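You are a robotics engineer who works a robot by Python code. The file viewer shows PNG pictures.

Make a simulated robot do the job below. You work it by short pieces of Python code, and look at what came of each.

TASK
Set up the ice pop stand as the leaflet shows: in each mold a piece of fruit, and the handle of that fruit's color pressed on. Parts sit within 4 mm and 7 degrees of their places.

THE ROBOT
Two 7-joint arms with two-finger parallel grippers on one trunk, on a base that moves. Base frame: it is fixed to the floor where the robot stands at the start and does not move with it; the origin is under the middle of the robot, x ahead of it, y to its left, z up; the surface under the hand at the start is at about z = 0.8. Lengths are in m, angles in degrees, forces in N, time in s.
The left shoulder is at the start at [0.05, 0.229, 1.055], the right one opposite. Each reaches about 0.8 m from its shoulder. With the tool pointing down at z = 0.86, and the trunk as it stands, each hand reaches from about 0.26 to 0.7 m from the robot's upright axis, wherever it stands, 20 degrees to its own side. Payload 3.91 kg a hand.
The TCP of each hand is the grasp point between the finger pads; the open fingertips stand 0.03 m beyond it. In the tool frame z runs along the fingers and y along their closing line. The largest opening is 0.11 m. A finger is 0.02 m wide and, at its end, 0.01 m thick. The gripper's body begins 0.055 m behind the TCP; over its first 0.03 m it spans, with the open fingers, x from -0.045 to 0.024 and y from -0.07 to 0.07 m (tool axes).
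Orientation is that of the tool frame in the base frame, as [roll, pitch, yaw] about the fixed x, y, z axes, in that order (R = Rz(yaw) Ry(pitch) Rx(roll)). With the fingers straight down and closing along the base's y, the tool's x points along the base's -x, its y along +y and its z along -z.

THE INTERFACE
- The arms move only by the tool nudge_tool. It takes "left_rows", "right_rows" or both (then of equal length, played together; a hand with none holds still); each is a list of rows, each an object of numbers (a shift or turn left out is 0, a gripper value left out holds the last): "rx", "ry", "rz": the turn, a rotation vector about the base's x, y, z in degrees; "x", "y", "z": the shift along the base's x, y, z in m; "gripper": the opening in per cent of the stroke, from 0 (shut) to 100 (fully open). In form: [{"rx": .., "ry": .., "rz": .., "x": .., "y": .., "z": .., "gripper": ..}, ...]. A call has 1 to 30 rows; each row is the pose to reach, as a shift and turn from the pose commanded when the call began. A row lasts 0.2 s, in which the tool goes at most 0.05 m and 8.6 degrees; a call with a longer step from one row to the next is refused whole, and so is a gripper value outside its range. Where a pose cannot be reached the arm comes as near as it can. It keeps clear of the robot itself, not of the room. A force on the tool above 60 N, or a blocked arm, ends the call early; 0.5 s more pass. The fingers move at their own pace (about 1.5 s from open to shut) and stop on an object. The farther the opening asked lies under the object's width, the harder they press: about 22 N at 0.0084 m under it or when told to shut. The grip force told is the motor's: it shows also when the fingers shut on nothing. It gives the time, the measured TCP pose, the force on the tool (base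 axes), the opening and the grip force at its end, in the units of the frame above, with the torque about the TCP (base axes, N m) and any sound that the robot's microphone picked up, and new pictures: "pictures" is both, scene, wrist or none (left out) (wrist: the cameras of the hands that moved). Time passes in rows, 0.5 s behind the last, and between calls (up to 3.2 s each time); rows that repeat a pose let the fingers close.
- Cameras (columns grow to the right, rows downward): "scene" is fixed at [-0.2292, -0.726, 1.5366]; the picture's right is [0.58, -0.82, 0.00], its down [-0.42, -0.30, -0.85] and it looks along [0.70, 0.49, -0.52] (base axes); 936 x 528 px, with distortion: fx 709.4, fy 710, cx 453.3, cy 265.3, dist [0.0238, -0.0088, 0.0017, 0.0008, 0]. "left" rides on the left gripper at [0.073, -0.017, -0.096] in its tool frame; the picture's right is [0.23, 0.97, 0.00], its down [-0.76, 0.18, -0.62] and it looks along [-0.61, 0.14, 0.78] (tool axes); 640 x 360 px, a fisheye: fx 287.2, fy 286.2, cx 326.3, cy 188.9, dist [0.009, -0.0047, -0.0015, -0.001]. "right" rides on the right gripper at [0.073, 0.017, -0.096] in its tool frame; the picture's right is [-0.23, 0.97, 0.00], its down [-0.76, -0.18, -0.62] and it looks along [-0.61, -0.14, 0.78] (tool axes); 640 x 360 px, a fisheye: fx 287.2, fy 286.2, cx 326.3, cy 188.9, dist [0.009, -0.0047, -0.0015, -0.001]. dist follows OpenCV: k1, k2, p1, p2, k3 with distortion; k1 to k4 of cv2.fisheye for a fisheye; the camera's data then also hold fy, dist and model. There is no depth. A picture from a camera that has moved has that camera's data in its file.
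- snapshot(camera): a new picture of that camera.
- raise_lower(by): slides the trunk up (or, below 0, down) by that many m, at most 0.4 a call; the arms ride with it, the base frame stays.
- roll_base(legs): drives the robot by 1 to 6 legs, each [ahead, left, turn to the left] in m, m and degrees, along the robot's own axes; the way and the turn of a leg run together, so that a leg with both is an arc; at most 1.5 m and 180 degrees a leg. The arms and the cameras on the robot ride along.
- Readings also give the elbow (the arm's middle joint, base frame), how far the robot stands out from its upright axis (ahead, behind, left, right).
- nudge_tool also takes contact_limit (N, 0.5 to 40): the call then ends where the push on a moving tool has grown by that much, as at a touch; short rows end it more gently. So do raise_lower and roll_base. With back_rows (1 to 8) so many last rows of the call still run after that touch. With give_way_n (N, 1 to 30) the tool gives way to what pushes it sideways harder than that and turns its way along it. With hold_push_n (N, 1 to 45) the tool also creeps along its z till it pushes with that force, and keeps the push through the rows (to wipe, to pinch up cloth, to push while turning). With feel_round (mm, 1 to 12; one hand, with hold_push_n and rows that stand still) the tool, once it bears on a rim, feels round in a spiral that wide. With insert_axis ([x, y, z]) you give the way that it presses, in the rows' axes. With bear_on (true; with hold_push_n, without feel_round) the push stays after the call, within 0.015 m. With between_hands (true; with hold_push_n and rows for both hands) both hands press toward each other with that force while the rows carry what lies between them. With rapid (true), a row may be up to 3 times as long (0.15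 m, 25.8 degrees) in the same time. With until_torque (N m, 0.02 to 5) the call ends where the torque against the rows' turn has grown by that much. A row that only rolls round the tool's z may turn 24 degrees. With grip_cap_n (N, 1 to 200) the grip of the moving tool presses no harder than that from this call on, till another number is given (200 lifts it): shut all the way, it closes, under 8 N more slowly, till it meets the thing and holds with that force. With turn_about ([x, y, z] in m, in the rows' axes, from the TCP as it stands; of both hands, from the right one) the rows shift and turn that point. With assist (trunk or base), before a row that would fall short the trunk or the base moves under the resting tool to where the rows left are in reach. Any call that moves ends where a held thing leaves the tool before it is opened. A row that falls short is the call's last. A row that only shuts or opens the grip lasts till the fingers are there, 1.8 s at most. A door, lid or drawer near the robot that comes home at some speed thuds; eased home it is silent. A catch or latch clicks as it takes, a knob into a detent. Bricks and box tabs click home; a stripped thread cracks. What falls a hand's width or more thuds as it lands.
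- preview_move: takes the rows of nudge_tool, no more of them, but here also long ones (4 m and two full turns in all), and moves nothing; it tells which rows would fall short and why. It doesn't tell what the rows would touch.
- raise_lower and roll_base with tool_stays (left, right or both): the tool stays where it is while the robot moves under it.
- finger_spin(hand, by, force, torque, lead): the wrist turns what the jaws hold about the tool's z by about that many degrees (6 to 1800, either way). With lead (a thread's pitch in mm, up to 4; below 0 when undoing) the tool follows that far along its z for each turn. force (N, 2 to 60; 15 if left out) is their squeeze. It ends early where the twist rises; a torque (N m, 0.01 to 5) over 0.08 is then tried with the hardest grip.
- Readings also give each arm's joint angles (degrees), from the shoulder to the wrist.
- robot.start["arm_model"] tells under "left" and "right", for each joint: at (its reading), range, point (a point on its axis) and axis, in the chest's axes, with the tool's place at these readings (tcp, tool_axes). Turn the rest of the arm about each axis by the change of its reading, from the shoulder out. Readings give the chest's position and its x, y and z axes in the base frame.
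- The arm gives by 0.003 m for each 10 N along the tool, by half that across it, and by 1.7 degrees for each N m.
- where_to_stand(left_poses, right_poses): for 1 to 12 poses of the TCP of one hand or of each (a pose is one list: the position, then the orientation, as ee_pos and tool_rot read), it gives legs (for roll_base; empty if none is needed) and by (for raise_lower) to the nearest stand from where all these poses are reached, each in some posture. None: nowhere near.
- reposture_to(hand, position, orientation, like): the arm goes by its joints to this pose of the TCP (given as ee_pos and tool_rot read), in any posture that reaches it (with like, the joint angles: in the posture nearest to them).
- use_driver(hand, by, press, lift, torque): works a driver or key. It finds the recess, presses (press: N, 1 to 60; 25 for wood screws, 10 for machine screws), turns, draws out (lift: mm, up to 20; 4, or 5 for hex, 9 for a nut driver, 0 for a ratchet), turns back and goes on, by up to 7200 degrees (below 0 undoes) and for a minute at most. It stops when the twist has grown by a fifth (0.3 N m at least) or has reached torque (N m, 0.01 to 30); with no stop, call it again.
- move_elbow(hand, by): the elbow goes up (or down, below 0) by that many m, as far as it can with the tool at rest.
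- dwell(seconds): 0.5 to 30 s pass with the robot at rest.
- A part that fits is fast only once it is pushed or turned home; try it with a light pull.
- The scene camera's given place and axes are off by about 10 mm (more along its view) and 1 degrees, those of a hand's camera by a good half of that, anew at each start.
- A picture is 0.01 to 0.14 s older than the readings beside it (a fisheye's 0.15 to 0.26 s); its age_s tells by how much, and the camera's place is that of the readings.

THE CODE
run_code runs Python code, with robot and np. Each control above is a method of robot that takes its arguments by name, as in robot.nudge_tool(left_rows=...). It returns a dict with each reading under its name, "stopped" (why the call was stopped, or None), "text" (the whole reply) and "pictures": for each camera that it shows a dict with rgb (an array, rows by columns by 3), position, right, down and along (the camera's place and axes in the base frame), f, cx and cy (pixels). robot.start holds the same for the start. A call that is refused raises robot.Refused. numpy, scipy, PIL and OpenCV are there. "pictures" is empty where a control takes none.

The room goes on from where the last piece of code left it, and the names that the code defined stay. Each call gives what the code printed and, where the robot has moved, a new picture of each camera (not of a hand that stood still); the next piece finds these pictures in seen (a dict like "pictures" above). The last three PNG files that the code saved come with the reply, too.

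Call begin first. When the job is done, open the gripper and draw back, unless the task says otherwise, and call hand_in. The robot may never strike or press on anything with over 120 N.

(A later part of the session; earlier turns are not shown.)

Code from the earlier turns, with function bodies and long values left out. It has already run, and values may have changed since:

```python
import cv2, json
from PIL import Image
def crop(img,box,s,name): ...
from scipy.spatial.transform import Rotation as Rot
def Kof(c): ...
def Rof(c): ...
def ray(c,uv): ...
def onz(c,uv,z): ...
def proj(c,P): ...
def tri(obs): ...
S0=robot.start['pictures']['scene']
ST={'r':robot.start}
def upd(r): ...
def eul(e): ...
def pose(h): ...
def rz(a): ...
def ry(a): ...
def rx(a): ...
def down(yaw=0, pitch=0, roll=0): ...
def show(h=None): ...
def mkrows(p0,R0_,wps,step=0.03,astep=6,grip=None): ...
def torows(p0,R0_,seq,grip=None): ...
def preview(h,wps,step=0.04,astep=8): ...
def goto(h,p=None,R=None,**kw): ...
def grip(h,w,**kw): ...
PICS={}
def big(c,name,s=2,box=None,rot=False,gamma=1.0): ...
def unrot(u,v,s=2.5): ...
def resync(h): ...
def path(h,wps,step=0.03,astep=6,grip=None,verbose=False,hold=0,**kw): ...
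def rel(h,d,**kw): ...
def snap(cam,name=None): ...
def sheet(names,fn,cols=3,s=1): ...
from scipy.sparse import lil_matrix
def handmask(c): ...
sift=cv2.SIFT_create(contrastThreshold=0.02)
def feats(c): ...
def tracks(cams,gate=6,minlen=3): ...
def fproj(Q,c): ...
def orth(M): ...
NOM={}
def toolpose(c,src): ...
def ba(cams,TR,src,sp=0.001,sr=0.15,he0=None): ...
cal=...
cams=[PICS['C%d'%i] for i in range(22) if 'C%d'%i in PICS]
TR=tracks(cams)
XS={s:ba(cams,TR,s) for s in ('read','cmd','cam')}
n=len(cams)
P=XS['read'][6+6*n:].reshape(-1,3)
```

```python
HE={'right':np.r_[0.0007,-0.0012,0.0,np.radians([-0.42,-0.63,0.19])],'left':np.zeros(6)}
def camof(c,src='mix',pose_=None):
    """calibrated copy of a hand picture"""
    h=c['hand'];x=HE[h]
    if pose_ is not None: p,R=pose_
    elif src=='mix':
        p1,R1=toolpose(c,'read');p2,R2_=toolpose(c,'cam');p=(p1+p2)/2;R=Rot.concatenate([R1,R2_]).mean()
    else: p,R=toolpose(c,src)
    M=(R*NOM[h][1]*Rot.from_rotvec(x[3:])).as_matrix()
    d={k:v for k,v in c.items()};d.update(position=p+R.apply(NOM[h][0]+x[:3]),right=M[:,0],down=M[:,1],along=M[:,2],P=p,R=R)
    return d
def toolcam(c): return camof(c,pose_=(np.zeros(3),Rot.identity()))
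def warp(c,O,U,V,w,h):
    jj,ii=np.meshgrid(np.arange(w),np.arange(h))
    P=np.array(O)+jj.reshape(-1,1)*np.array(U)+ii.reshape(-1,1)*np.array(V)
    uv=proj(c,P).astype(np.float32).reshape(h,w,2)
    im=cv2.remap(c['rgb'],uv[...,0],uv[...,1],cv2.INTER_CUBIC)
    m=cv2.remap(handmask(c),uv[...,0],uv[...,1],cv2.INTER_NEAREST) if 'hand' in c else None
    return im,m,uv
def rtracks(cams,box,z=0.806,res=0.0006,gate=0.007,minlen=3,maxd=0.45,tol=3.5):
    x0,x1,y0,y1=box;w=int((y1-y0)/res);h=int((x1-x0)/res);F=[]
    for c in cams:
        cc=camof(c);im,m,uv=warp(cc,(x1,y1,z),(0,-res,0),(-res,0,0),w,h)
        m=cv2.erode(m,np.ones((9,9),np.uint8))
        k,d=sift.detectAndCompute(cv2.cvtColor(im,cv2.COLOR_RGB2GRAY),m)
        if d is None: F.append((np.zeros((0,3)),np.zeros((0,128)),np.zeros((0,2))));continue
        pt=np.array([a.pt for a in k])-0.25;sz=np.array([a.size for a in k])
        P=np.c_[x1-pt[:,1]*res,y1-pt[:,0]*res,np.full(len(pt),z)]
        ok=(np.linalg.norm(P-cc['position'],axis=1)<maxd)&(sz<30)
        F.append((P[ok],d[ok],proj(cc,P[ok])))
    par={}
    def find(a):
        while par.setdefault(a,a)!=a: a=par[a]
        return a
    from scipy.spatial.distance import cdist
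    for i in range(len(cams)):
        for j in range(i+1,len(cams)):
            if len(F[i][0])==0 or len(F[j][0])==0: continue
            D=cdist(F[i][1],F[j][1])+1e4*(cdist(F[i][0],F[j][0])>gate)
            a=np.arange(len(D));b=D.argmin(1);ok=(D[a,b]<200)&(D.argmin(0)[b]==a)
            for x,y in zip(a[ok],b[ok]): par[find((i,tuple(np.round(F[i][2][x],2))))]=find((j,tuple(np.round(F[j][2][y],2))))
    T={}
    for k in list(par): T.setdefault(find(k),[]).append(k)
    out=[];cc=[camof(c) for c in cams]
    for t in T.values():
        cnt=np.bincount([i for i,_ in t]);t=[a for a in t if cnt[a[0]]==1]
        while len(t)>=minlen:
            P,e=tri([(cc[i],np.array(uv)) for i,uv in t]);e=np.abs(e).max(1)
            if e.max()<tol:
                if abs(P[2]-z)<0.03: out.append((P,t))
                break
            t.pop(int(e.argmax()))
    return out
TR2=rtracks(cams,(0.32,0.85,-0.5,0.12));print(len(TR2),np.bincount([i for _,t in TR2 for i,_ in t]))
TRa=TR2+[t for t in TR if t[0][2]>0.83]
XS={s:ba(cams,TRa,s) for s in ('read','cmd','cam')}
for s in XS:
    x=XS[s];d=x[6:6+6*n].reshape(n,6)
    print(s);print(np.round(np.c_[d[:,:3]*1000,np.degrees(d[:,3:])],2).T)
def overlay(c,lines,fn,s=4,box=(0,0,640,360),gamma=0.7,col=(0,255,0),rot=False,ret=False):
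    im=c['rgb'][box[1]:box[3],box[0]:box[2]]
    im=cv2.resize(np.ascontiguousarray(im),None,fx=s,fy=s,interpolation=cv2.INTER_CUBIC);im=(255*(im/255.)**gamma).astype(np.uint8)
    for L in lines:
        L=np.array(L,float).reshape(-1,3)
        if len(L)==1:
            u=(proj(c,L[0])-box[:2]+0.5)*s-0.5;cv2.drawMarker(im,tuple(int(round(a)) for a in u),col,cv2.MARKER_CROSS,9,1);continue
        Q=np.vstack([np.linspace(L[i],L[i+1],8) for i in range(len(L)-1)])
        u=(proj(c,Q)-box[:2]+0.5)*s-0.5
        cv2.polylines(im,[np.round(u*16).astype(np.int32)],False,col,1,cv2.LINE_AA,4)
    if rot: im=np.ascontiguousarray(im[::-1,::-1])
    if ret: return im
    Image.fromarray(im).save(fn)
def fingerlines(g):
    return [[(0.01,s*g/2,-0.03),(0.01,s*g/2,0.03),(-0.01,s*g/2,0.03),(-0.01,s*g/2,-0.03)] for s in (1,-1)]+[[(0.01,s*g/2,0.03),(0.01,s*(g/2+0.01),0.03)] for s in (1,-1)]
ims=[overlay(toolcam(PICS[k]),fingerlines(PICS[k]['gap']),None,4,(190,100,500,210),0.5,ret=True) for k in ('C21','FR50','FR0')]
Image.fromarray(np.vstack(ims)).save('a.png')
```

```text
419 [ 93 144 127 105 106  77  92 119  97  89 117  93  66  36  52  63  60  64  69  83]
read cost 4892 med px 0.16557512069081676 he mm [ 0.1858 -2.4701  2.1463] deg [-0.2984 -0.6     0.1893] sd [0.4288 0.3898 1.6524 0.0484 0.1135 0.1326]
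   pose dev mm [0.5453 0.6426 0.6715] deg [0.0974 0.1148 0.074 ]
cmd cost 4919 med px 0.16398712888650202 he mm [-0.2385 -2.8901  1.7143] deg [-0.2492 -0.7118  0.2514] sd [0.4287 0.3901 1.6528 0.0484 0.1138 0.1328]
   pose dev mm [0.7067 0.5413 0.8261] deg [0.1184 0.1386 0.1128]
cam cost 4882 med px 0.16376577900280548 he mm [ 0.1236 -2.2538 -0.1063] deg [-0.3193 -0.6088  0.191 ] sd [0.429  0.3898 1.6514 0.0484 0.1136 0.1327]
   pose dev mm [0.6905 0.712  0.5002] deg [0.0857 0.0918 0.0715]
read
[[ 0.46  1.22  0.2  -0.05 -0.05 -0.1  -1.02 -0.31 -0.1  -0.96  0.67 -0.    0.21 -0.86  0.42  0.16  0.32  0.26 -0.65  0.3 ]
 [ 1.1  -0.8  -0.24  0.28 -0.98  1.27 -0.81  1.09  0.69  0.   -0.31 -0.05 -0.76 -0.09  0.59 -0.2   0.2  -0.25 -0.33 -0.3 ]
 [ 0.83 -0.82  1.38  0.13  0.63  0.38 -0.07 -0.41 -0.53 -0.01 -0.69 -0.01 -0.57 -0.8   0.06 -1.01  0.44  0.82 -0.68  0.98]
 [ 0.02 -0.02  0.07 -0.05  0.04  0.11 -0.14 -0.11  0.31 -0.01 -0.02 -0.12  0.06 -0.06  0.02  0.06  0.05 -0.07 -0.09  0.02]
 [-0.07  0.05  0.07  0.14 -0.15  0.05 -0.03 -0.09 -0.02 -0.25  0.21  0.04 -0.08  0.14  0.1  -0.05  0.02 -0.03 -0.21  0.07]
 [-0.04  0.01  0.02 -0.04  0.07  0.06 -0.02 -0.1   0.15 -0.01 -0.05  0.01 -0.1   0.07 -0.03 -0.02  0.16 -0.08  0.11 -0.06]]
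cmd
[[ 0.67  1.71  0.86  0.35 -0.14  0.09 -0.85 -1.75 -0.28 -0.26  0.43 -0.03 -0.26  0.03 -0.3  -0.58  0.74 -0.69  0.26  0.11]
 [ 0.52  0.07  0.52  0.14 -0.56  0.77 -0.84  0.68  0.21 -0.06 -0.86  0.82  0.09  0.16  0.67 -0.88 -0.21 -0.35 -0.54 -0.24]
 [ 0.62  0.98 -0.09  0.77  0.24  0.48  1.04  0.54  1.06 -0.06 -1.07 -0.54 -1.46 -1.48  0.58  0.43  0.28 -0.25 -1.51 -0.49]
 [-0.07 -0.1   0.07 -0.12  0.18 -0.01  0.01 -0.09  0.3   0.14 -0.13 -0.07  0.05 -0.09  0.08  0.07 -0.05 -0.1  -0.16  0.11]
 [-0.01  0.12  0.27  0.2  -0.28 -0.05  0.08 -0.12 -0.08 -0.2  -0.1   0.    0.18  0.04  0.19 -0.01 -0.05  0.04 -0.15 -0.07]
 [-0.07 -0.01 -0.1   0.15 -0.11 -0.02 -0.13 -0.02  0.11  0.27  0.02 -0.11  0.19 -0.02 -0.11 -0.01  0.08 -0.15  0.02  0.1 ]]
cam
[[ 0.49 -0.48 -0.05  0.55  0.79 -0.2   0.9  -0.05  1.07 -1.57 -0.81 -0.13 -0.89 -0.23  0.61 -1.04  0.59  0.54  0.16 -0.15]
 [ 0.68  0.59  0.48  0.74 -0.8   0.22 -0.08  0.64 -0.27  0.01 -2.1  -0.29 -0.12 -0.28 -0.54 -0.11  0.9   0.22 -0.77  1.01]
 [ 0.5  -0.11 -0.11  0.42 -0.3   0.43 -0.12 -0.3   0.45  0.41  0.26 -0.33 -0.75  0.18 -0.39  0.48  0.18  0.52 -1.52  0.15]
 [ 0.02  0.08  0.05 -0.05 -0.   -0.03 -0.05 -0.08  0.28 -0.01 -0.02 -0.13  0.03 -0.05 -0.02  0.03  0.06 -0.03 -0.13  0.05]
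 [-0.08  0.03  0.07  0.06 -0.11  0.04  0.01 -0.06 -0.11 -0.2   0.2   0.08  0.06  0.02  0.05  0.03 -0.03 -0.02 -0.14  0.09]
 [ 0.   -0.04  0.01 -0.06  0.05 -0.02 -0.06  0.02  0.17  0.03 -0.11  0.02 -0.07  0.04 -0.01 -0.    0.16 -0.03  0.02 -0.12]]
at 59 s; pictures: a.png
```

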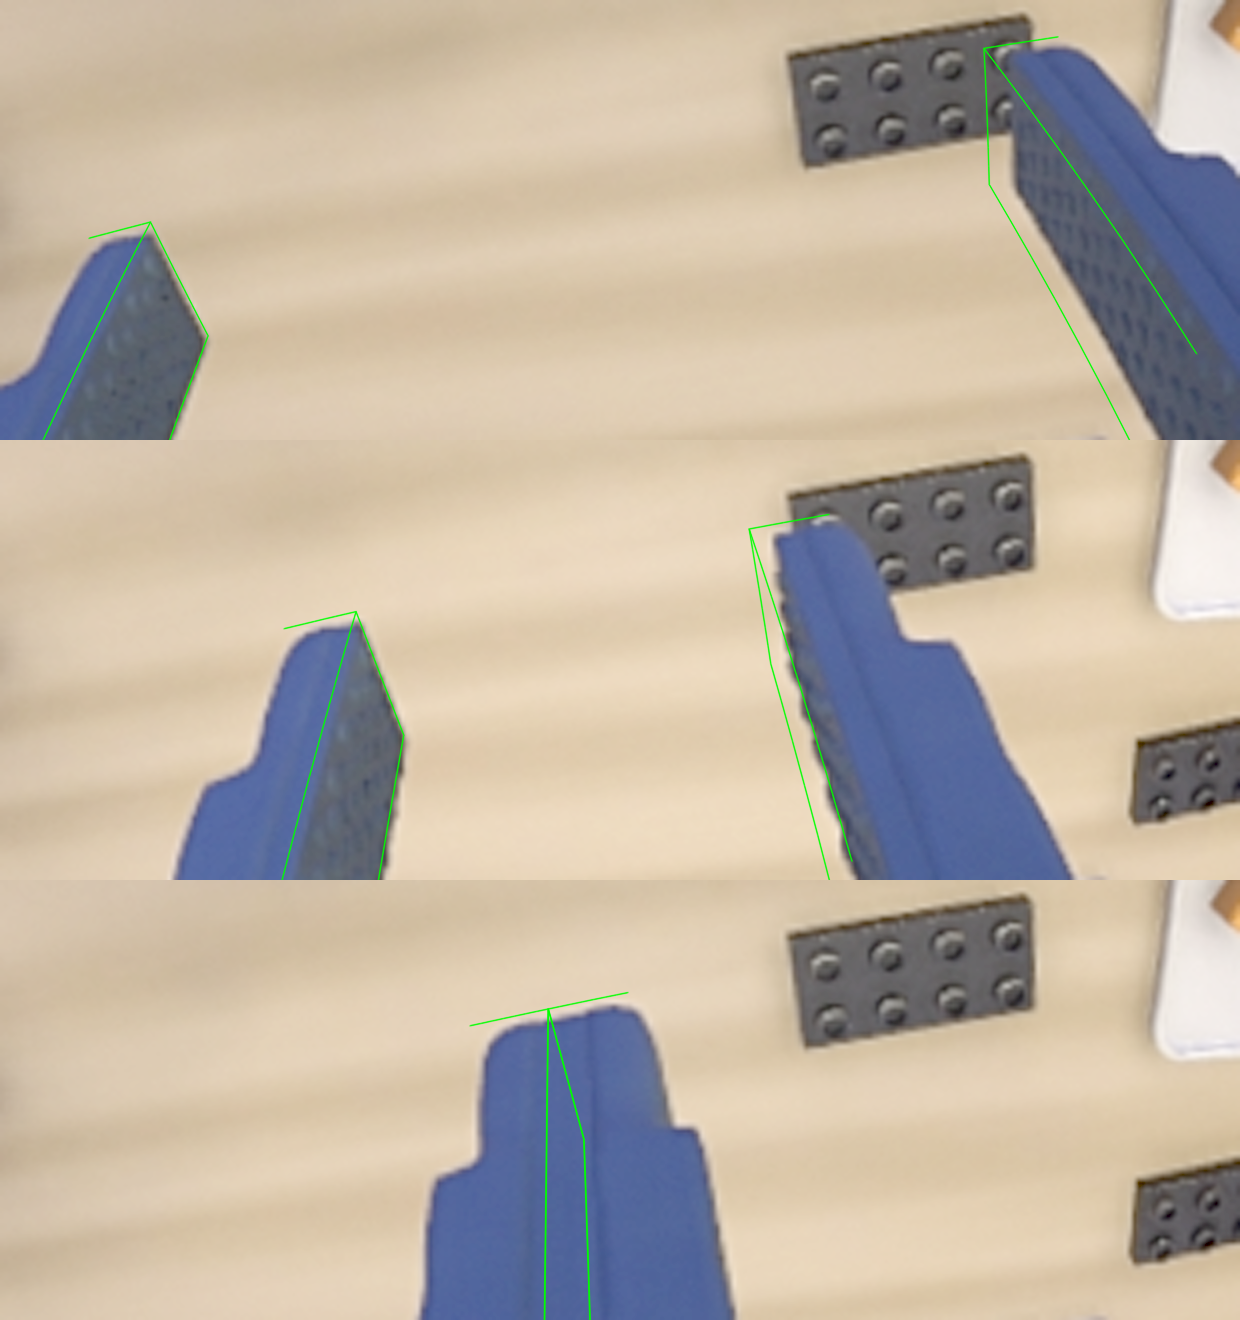

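```python
HE['right']=np.r_[0.0001,-0.0026,0.001,np.radians([-0.30,-0.62,0.19])]
grip('right',0.11)
ims=[overlay(toolcam(PICS[k]),fingerlines(PICS[k]['gap']+0.003),None,3,(190,100,500,210),0.5,ret=True) for k in ('C21','FR50','FR0')]
Image.fromarray(np.vstack(ims)).save('b.png')
resync('left')
cal=[((0.33,0.62,1.22),down(20,10)),((0.45,0.66,1.22),down(30,20)),((0.42,0.72,1.22),down(55,25)),((0.55,0.50,1.22),down(20,10)),((0.58,0.35,1.2),down(0,0)),((0.45,0.25,1.15),down(0,0))]
for i,(p,R) in enumerate(cal):
    t=preview('left',[(np.array(p),R)])
    if 'every row' not in t: print(i,t); continue
    goto('left',p,R,hold=2)
    c=snap('left','D%d'%i)
    print(i,np.round((c['tp']-c['cp'])*1000,1),ST['r']['left_joint angles'],ST['r']['left_elbow'])
sheet(['D%d'%i for i in range(6)],'a.png',2,1.5)
```

```text
right pos [ 0.4585 -0.2508  0.9661] rot [179.9, 0.1, 179.9] F [0.5, -1.2, 0.8] T [-0.01, -0.03, -0.02] gap 0.1098 gf 0.1 q [81.6, 53.0, -91.3, 102.1, -96.6, 83.1, -130.4] el [0.2494, -0.4641, 1.1977]
  t 61.0 stopped: None ["right joints allow a turn about the tool's z of: [300.0, -40.0]"]
0 [ 1.7  0.5 -0.1] [116.1, 11.9, 79.9, 81.1, 75.2, 95.1, 103.8] [0.3155, 0.3121, 1.3588]
1 [ 0.5 -1.   0.8] [112.7, 17.9, 83.9, 57.3, 85.7, 86.9, 132.7] [0.3161, 0.342, 1.3404]
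2 [ 0.7 -0.5  0.7] [110.5, 22.8, 80.1, 54.9, 86.0, 79.2, 154.3] [0.3072, 0.3649, 1.3264]
3 [-0.7  2.3 -0.7] [109.2, 2.4, 85.8, 51.1, 82.7, 96.3, 145.2] [0.3393, 0.2622, 1.3271]
4 [ 0.7  3.1 -1.4] [106.3, -12.4, 88.1, 50.5, 80.9, 104.1, 140.6] [0.3433, 0.1824, 1.31]
5 left hand would fall short: row 4, 5 (row 4: the arm would meet the robot's body; short by 0.019 m and 0.0 degrees; another posture of the arm reaches the last pose; with assist the robot looks for a place from which the rows are in reach)
at 70 s; pictures: scene, right, left, b.png, a.png
```

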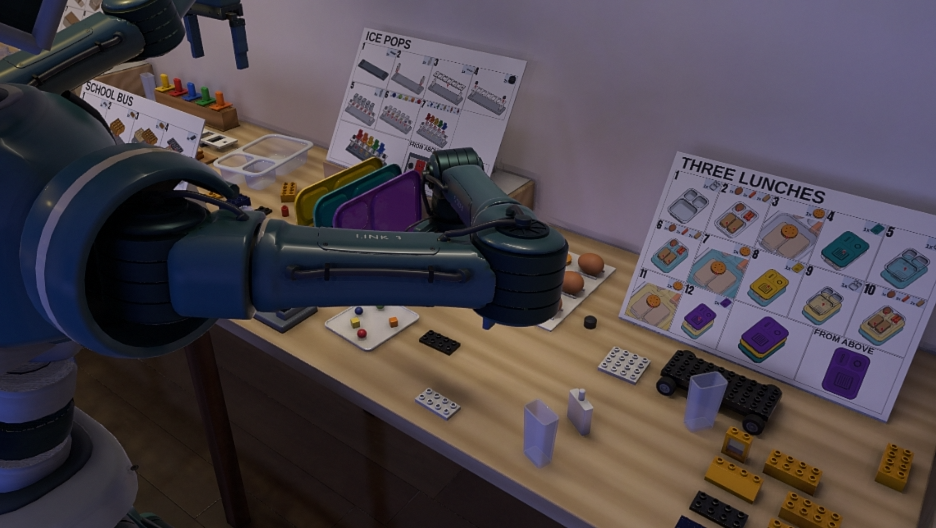

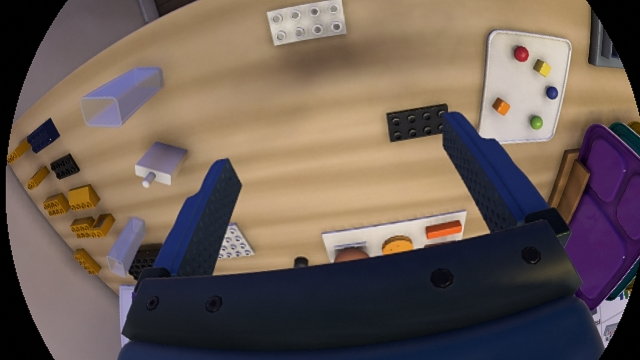

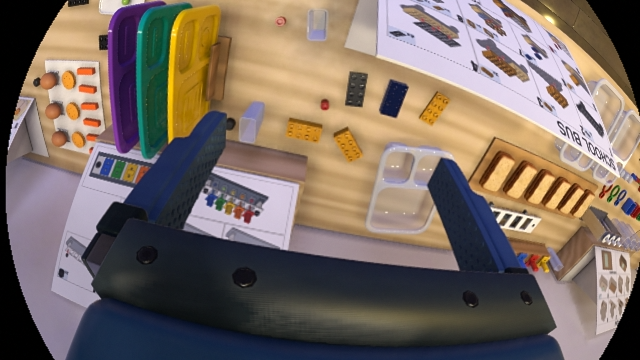

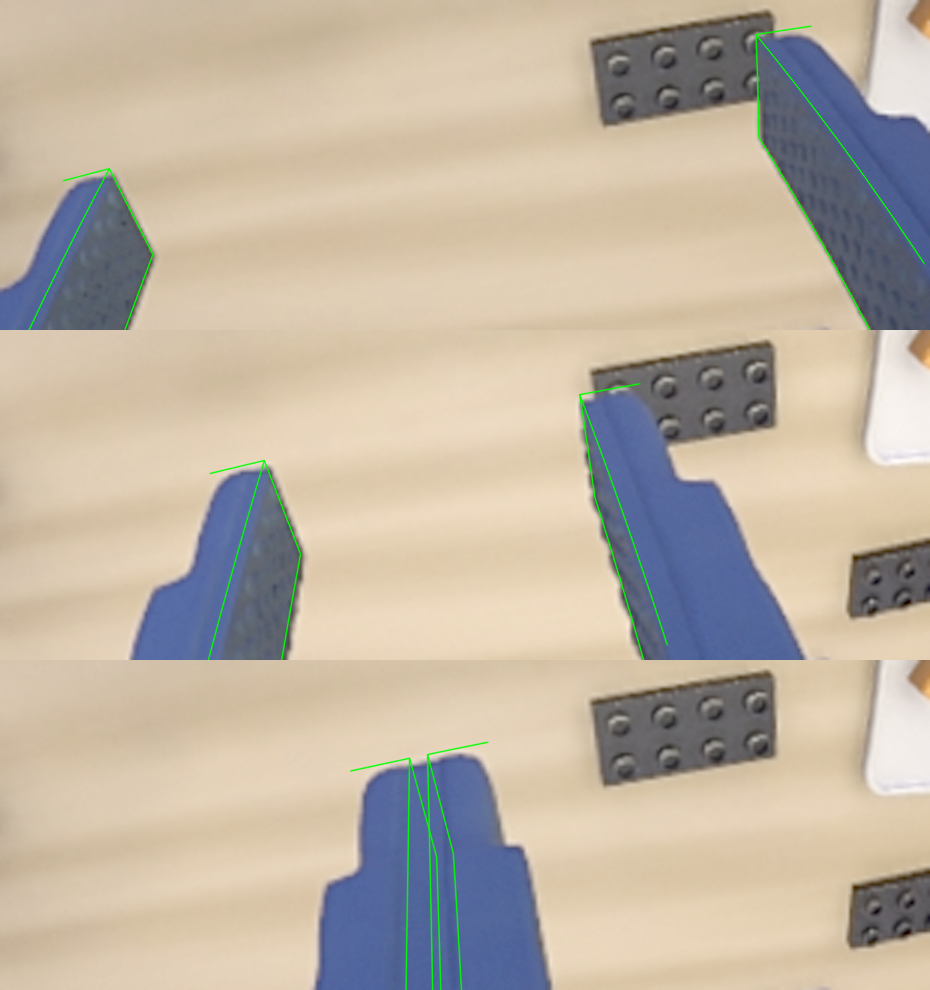

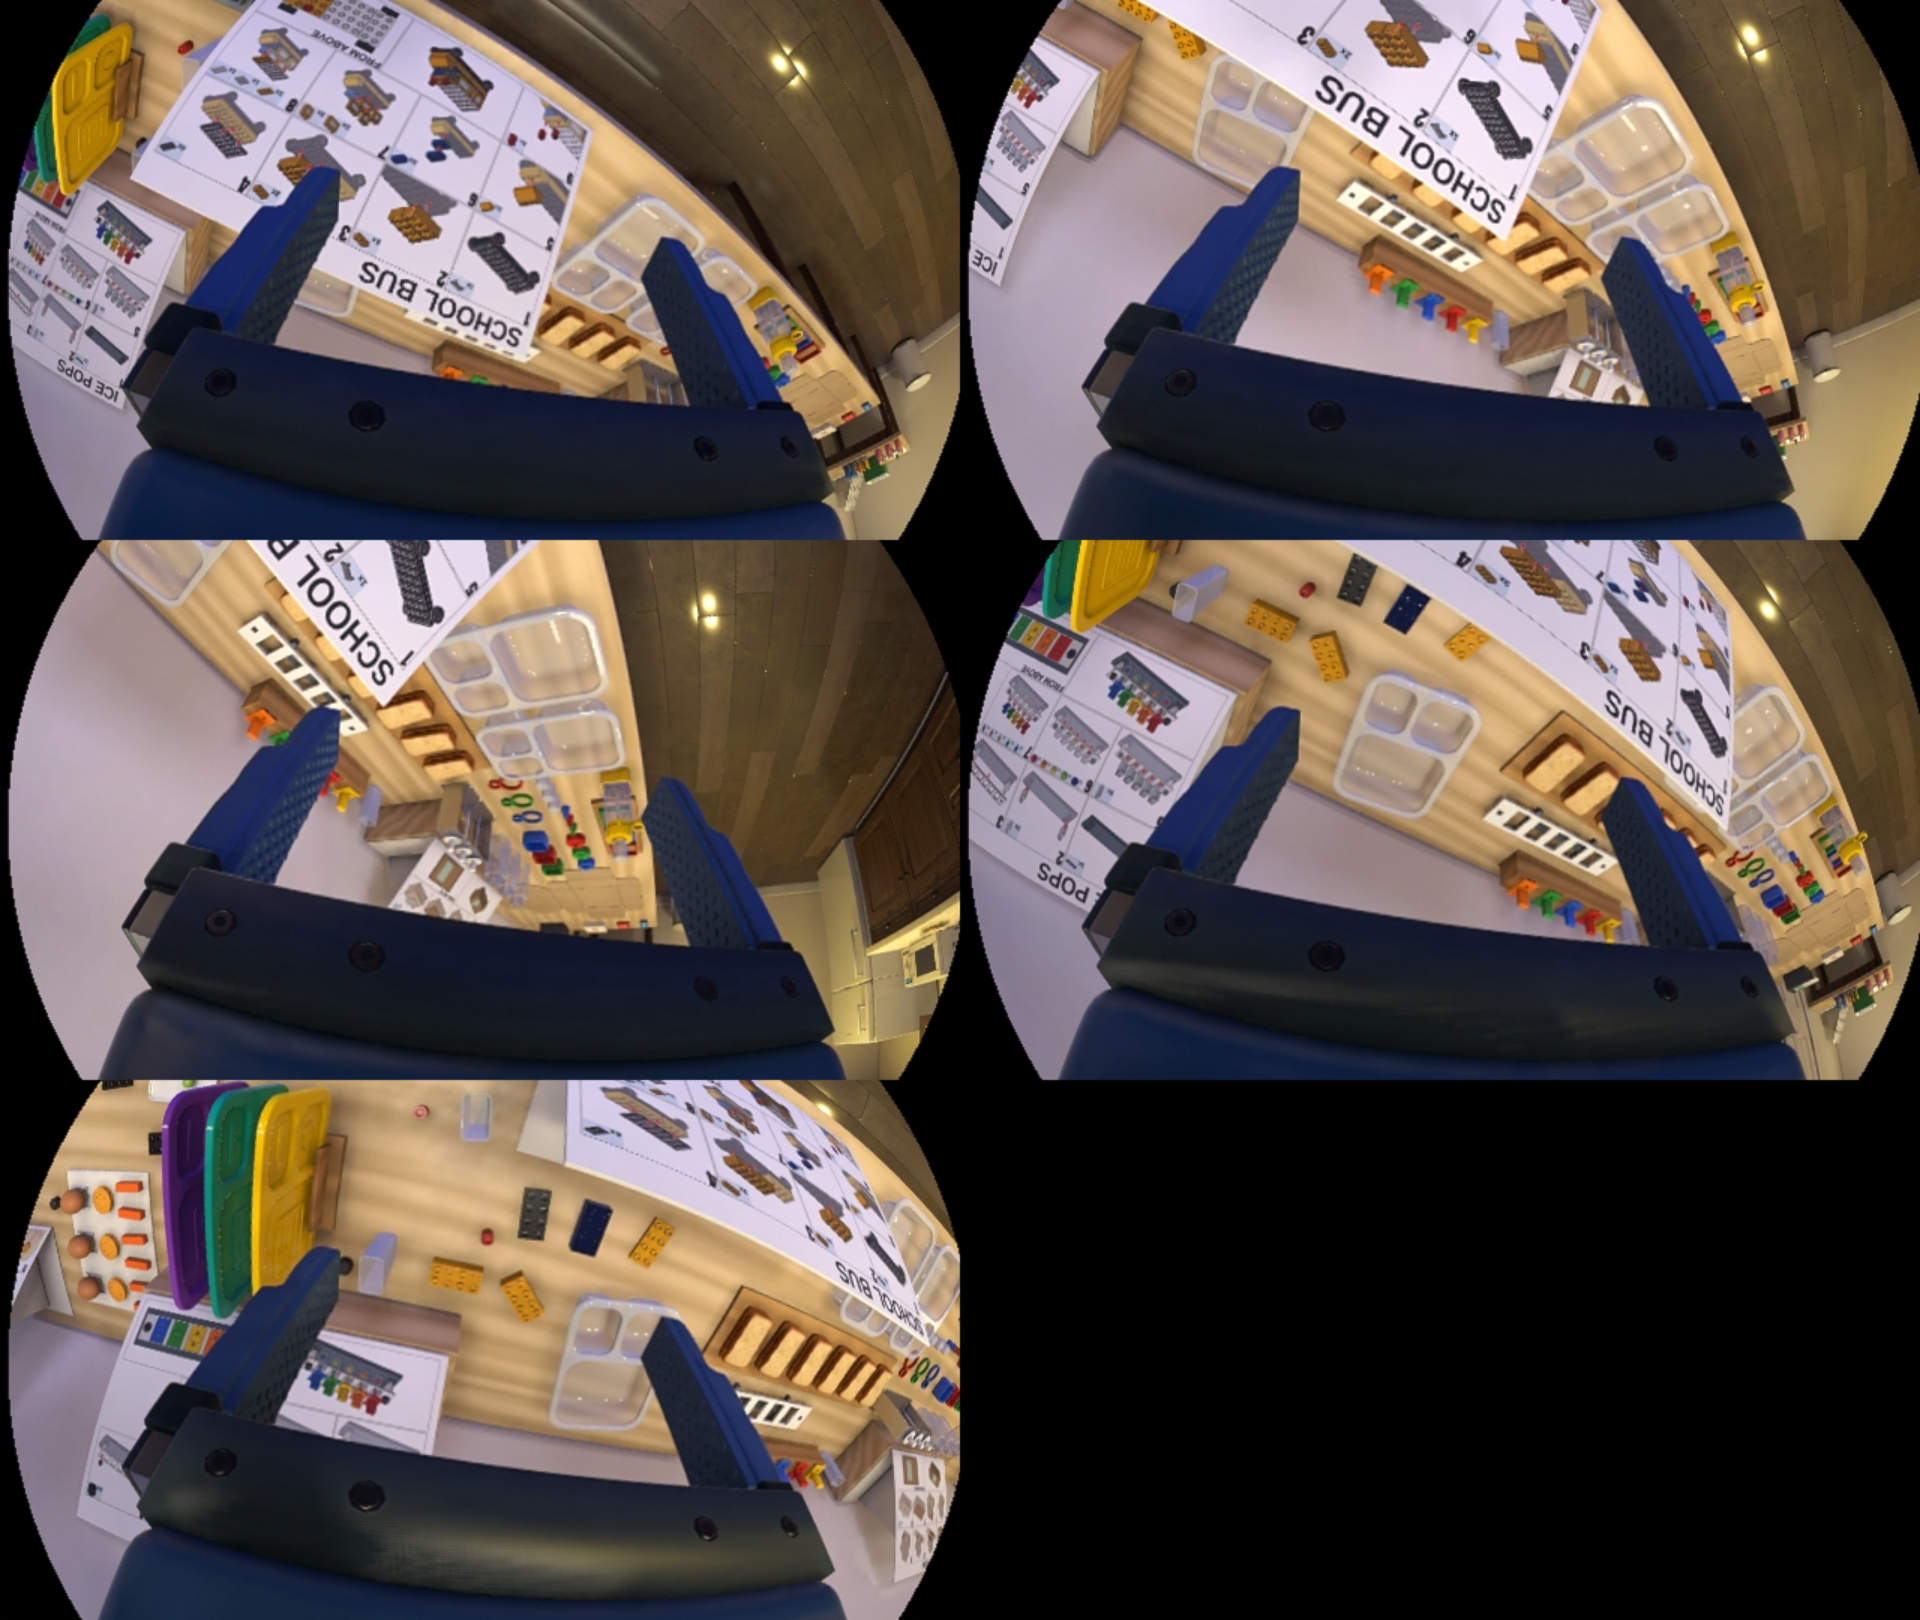

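```python
dc=[PICS['D%d'%i] for i in range(5)]
NOM['left']=(np.array([0.0728,-0.0173,-0.0959]),Rot.concatenate([c['tR'].inv()*orth(Rof(c)) for c in dc]).mean())
TRL=tracks(dc,gate=7,minlen=2);print(len(TRL))
xl=ba(dc,TRL,'cam');HE['left']=xl[:6]
def topmap(c,box,z=0.8,res=0.001,fn=None,grid=0.05,gamma=0.8,ret=False):
    x0,x1,y0,y1=box;w=int((y1-y0)/res);h=int((x1-x0)/res)
    im,m,uv=warp(c,(x1,y1,z),(0,-res,0),(-res,0,0),w,h)
    im=(255*(im/255.)**gamma).astype(np.uint8)
    if grid:
        for x in np.arange(np.ceil(x0/grid)*grid,x1,grid):
            i=int(round((x1-x)/res));cv2.line(im,(0,i),(8,i),(0,255,0),1);cv2.putText(im,'%.3g'%x,(10,i+4),0,0.4,(0,255,0),1)
            for y in np.arange(np.ceil(y0/grid)*grid,y1,grid):
                j=int(round((y1-y)/res));cv2.drawMarker(im,(j,i),(0,255,0),cv2.MARKER_CROSS,5,1)
        for y in np.arange(np.ceil(y0/grid)*grid,y1,grid):
            j=int(round((y1-y)/res));cv2.putText(im,'%.3g'%round(y,4),(j-12,12),0,0.4,(0,255,0),1)
    if fn: Image.fromarray(im).save(fn)
    if ret: return im
topmap(camof(PICS['D4']),(0.3,1.1,-0.1,1.4),fn='a.png')
topmap(camof(PICS['D1']),(0.3,1.1,0.3,1.6),fn='b.png')
topmap(camof(PICS['C0']),(0.3,1.1,-0.8,0.5),fn='c.png')
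```

```text
684
cam cost 880 med px 0.06587616729772482 he mm [-3.6117 -2.2634 -0.5593] deg [ 0.2173 -0.4411  0.1526] sd [2.2103 2.6697 4.7462 0.2343 0.2116 0.1946]
   pose dev mm [0.3435 0.5553 0.2551] deg [0.049  0.1061 0.0359]
at 70 s; pictures: a.png, b.png, c.png
```

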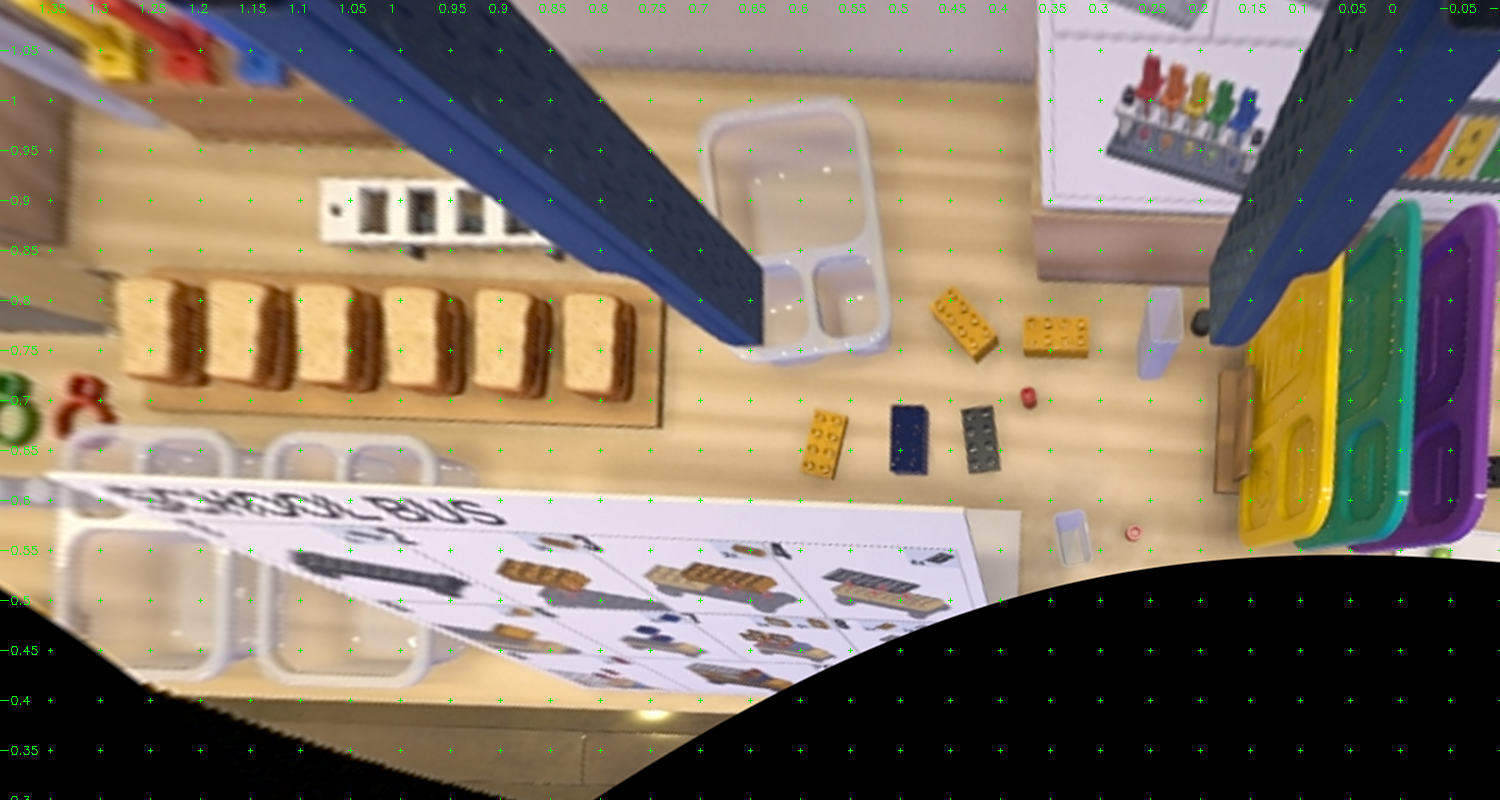

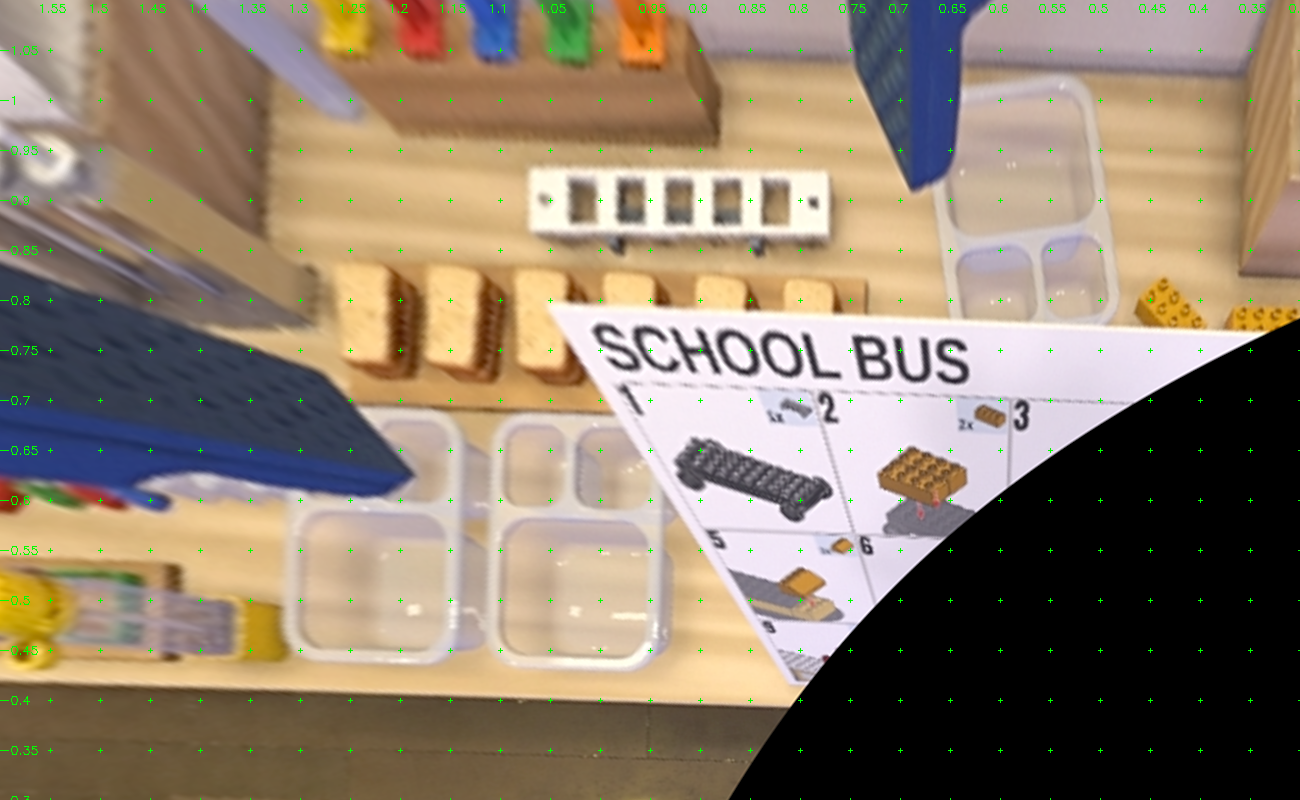

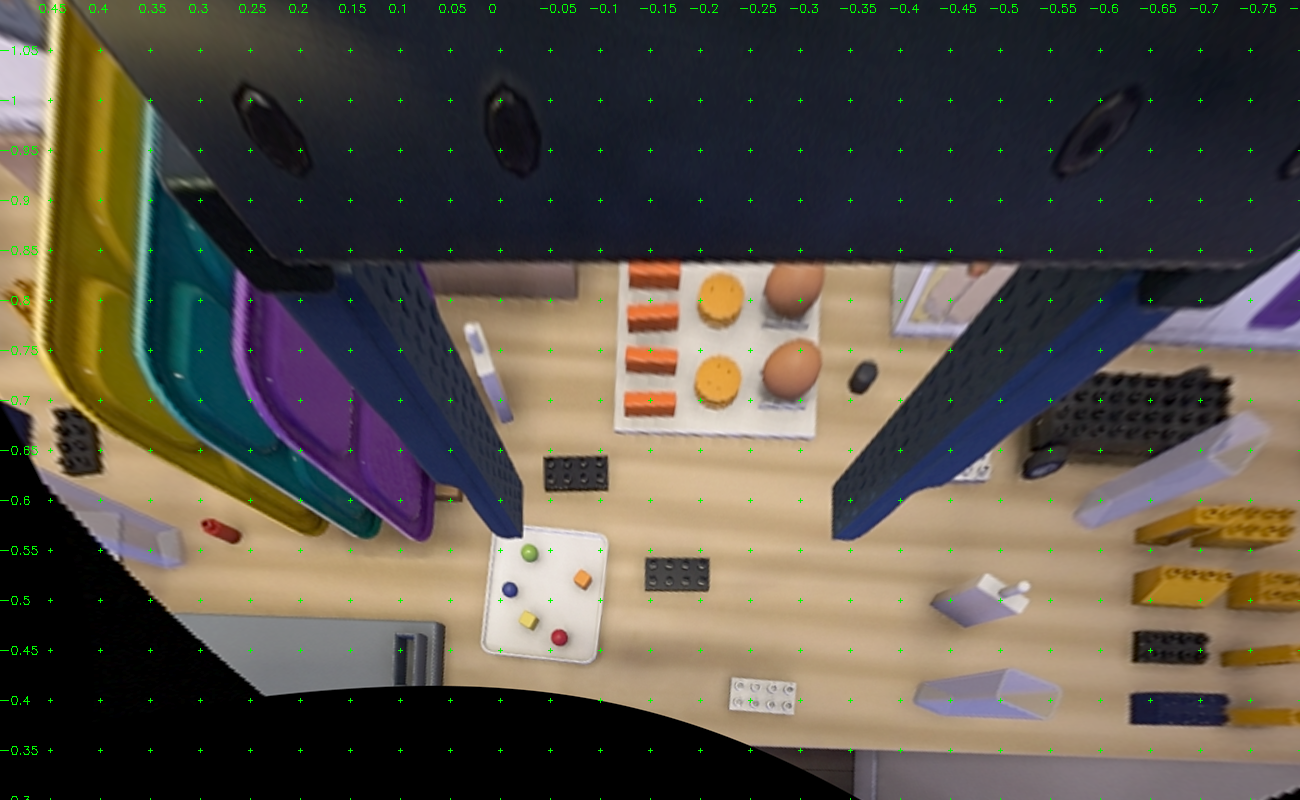

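```python
AM=robot.start['arm_model']
def fk(h,q,full=False):
    m=AM[h];R=np.eye(3);t=np.zeros(3);pts=[]
    for i in range(7):
        p=np.array(m['point'][i]);a=np.array(m['axis'][i]);a=a/np.linalg.norm(a)
        pts.append(R@p+t)
        Ri=Rot.from_rotvec(a*np.radians(q[i]-m['at'][i])).as_matrix()
        t=t+R@(p-Ri@p);R=R@Ri
    tcp=R@np.array(m['tcp'])+t;T=R@np.array(m['tool_axes']).T
    return (tcp,T,np.array(pts)) if full else (tcp,T)
def chest():
    r=ST['r'];return np.array(r['chest position']),np.array(r['chest axes']).T
def fkw(h,q=None,ch=None):
    q=ST['r'][h+'_joint angles'] if q is None else q
    c,A=ch or chest();p,T,pts=fk(h,q,True);return c+A@p,A@T,c+pts@A.T
for h in ('left','right'):
    p,T,pts=fkw(h);print(h,p,ST['r'][h+'_ee_pos'],pts[3],ST['r'][h+'_elbow'],pts[5])
print(fkw('left',[94,38,-64,110,-76,115,-104])[:2])
print('leg',onz(S0,(200,345),0.72),onz(S0,(232,520),0.2))
path('right',[((0.42,-0.3,1.03),down(-90)),((0.35,-0.40,1.03),down(-175)),((0.30,-0.47,1.03),down(-260))],hold=2)
show('right')
c=snap('right','B0');big(c,'a.png',2.5,gamma=0.55)
```

```text
left [0.5811 0.3523 1.1984] [0.5807, 0.3531, 1.1986] [0.3444 0.1828 1.3117] [0.3433, 0.1824, 1.31] [0.5808 0.352  1.3884]
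right [ 0.4585 -0.2495  0.9671] [0.4585, -0.2506, 0.9662] [ 0.2501 -0.4638  1.1946] [0.2494, -0.4641, 1.1977] [ 0.4584 -0.2501  1.1571]
(array([0.3883, 0.1489, 1.1941]), array([[-1.    , -0.001 , -0.0026],
       [-0.001 ,  1.    , -0.007 ],
       [ 0.0026, -0.007 , -1.    ]]))
leg [0.3617 0.2721 0.72  ] [0.367  0.3132 0.2   ]
right pos [ 0.2982 -0.4701  1.0277] rot [-179.8, -0.1, -80.5] F [0.8, -0.2, 0.5] T [0.02, 0.03, -0.02] gap 0.1098 gf 0.1 q [74.1, 102.5, -78.1, 118.7, -88.9, 84.9, 96.9] el [0.0029, -0.5334, 1.2433]
  t 79.9 stopped: None ["right joints allow a turn about the tool's z of: [70.0, -270.0]"]
at 80 s; pictures: scene, right, a.png
```

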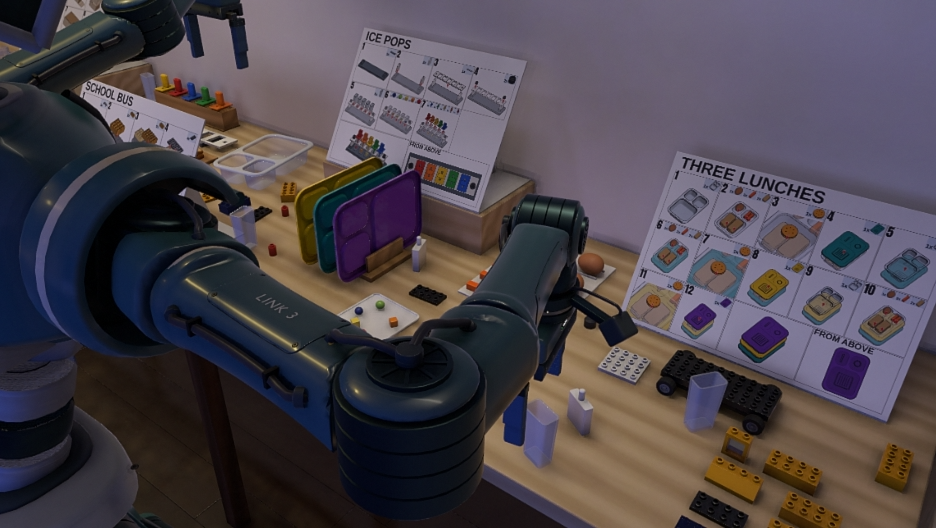

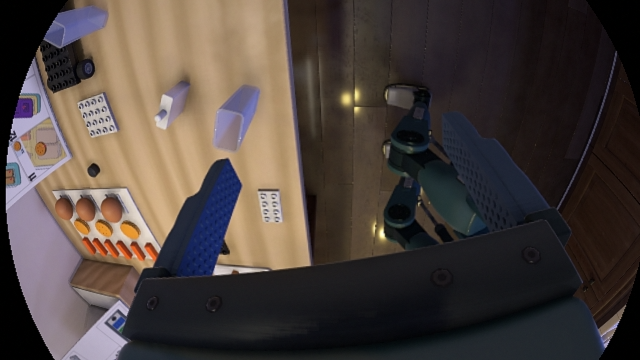

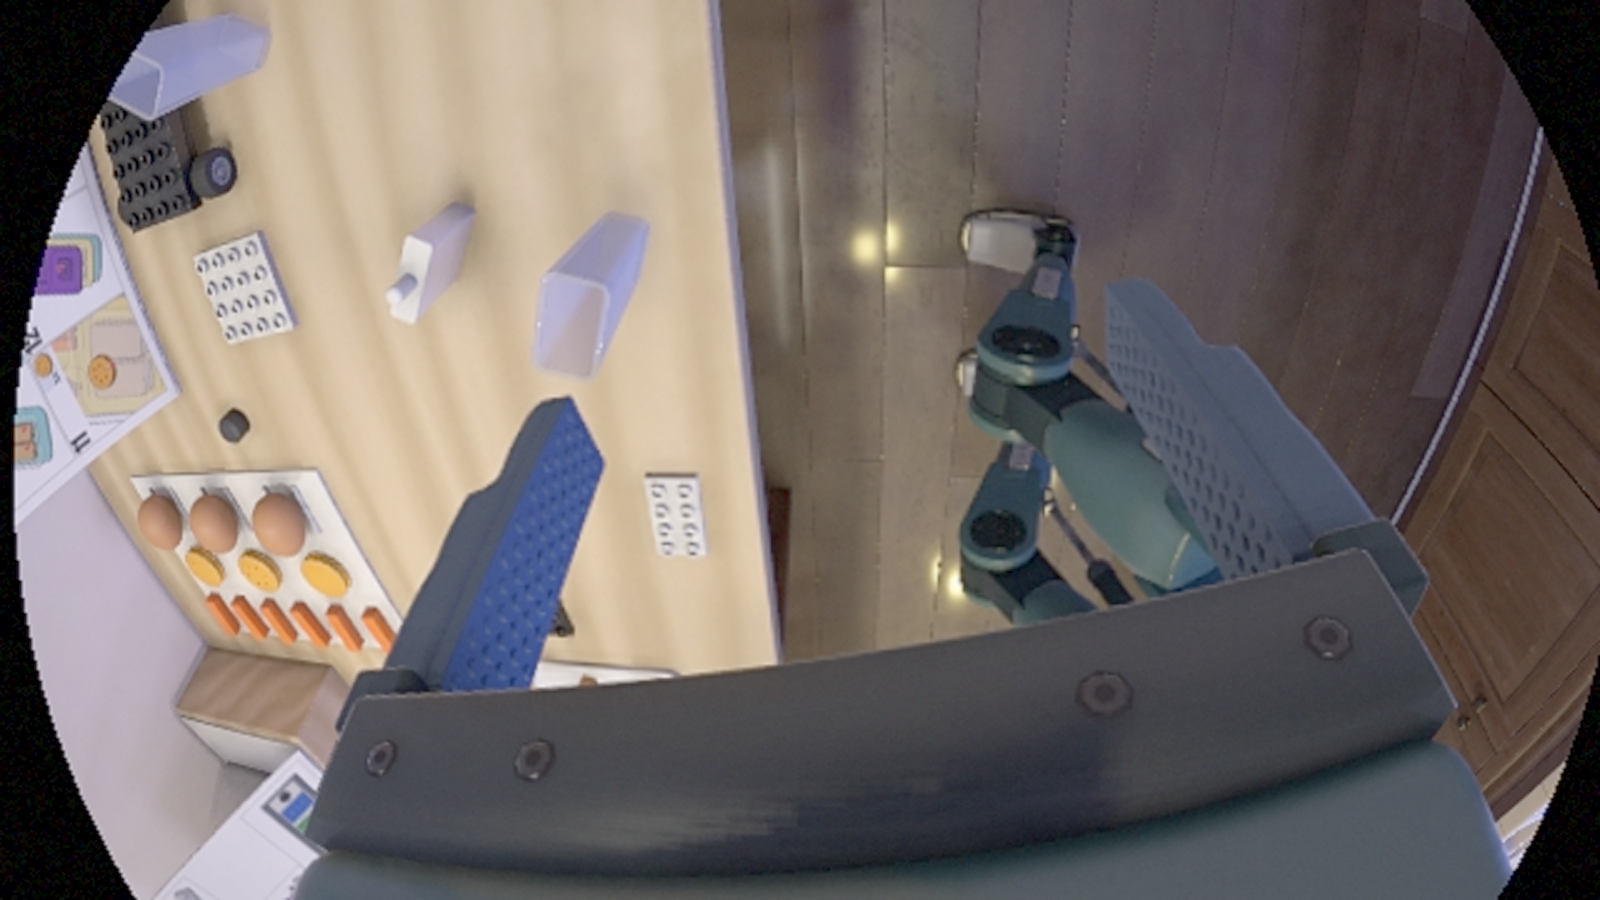

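```python
def zoom(c,P,half=30,s=8,lines=(),gamma=0.8,label='',ticks=True,col=(0,255,0)):
    u=proj(c,np.array(P,float)) if len(P)==3 else np.array(P)
    hx,hy=(half,half) if np.isscalar(half) else half
    x0=int(np.clip(round(u[0])-hx,0,c['rgb'].shape[1]-2*hx));y0=int(np.clip(round(u[1])-hy,0,c['rgb'].shape[0]-2*hy))
    im=overlay(c,lines,None,s,(x0,y0,x0+2*hx,y0+2*hy),gamma,ret=True,col=col)
    if ticks:
        for x in range(x0,x0+2*hx):
            if x%10==0:
                X=int((x-x0+0.5)*s);cv2.line(im,(X,0),(X,7),(255,0,0),1);cv2.putText(im,str(x),(X-12,19),0,0.4,(255,0,0),1)
        for y in range(y0,y0+2*hy):
            if y%10==0:
                Y=int((y-y0+0.5)*s);cv2.line(im,(0,Y),(7,Y),(255,0,0),1);cv2.putText(im,str(y),(9,Y+4),0,0.4,(255,0,0),1)
    cv2.putText(im,'%s o=(%d,%d)'%(label,x0,y0),(40,im.shape[0]-6),0,0.45,(255,0,0),1)
    return im
def tile(ims,fn,cols=3):
    ims=list(ims)
    while len(ims)%cols: ims.append(ims[0]*0)
    Image.fromarray(np.vstack([np.hstack(ims[i:i+cols]) for i in range(0,len(ims),cols)])).save(fn)
def zooms(names,P,fn,half=30,s=8,lines=(),cols=3,gamma=0.8,**k):
    tile([zoom(camof(PICS[n]) if 'hand' in PICS[n] else PICS[n],P,half,s,lines,gamma,n,**k) for n in names],fn,cols)
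path('right',[((0.38,-0.42,1.03),down(-175)),((0.45,-0.42,1.02),down(-90)),((0.47,-0.45,0.99),down(-45))],hold=2); snap('right','E0')
goto('right',(0.47,-0.42,0.96),down(-10),hold=2); snap('right','E1')
goto('right',(0.49,-0.45,0.95),down(25),hold=2); snap('right','E2'); show('right')
zooms(['E0','E1','E2','C21','C11','B0'],(0.495,-0.455,0.84),'a.png',half=35)
zooms(['E0','E1','E2','C21','C7','B0'],(0.405,-0.43,0.85),'b.png',half=55,s=5)
```

```text
right pos [ 0.4807 -0.4369  0.9514] rot [-179.8, -0.2, -170.5] F [0.0, 0.0, -0.1] T [0.01, -0.03, 0.02] gap 0.1098 gf 0.0 q [79.8, 65.2, -93.4, 81.4, -92.5, 77.0, -172.8] el [0.1959, -0.5006, 1.2099]
  t 91.5 stopped: None ['right hand out of reach, approached as far as the arm can: row 4 (row 4: joint 7 at its end (1 is at the shoulder); short by 0.004 m and 4.0 degrees)', "right joints allow a turn about the tool's z of: [340.0, 0.0]"]
  err mm [  9.3 -13.1  -1.4] deg 15.5
right pos [ 0.4807 -0.4369  0.9514] rot [-179.8, -0.2, -170.5] F [0.0, 0.0, -0.1] T [0.01, -0.03, 0.02] gap 0.1098 gf 0.0 q [79.8, 65.2, -93.4, 81.4, -92.5, 77.0, -172.8] el [0.1959, -0.5006, 1.2099]
  t 91.5 stopped: None ['right hand out of reach, approached as far as the arm can: row 4 (row 4: joint 7 at its end (1 is at the shoulder); short by 0.004 m and 4.0 degrees)', "right joints allow a turn about the tool's z of: [340.0, 0.0]"]
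at 91 s; pictures: scene, right, a.png, b.png
```

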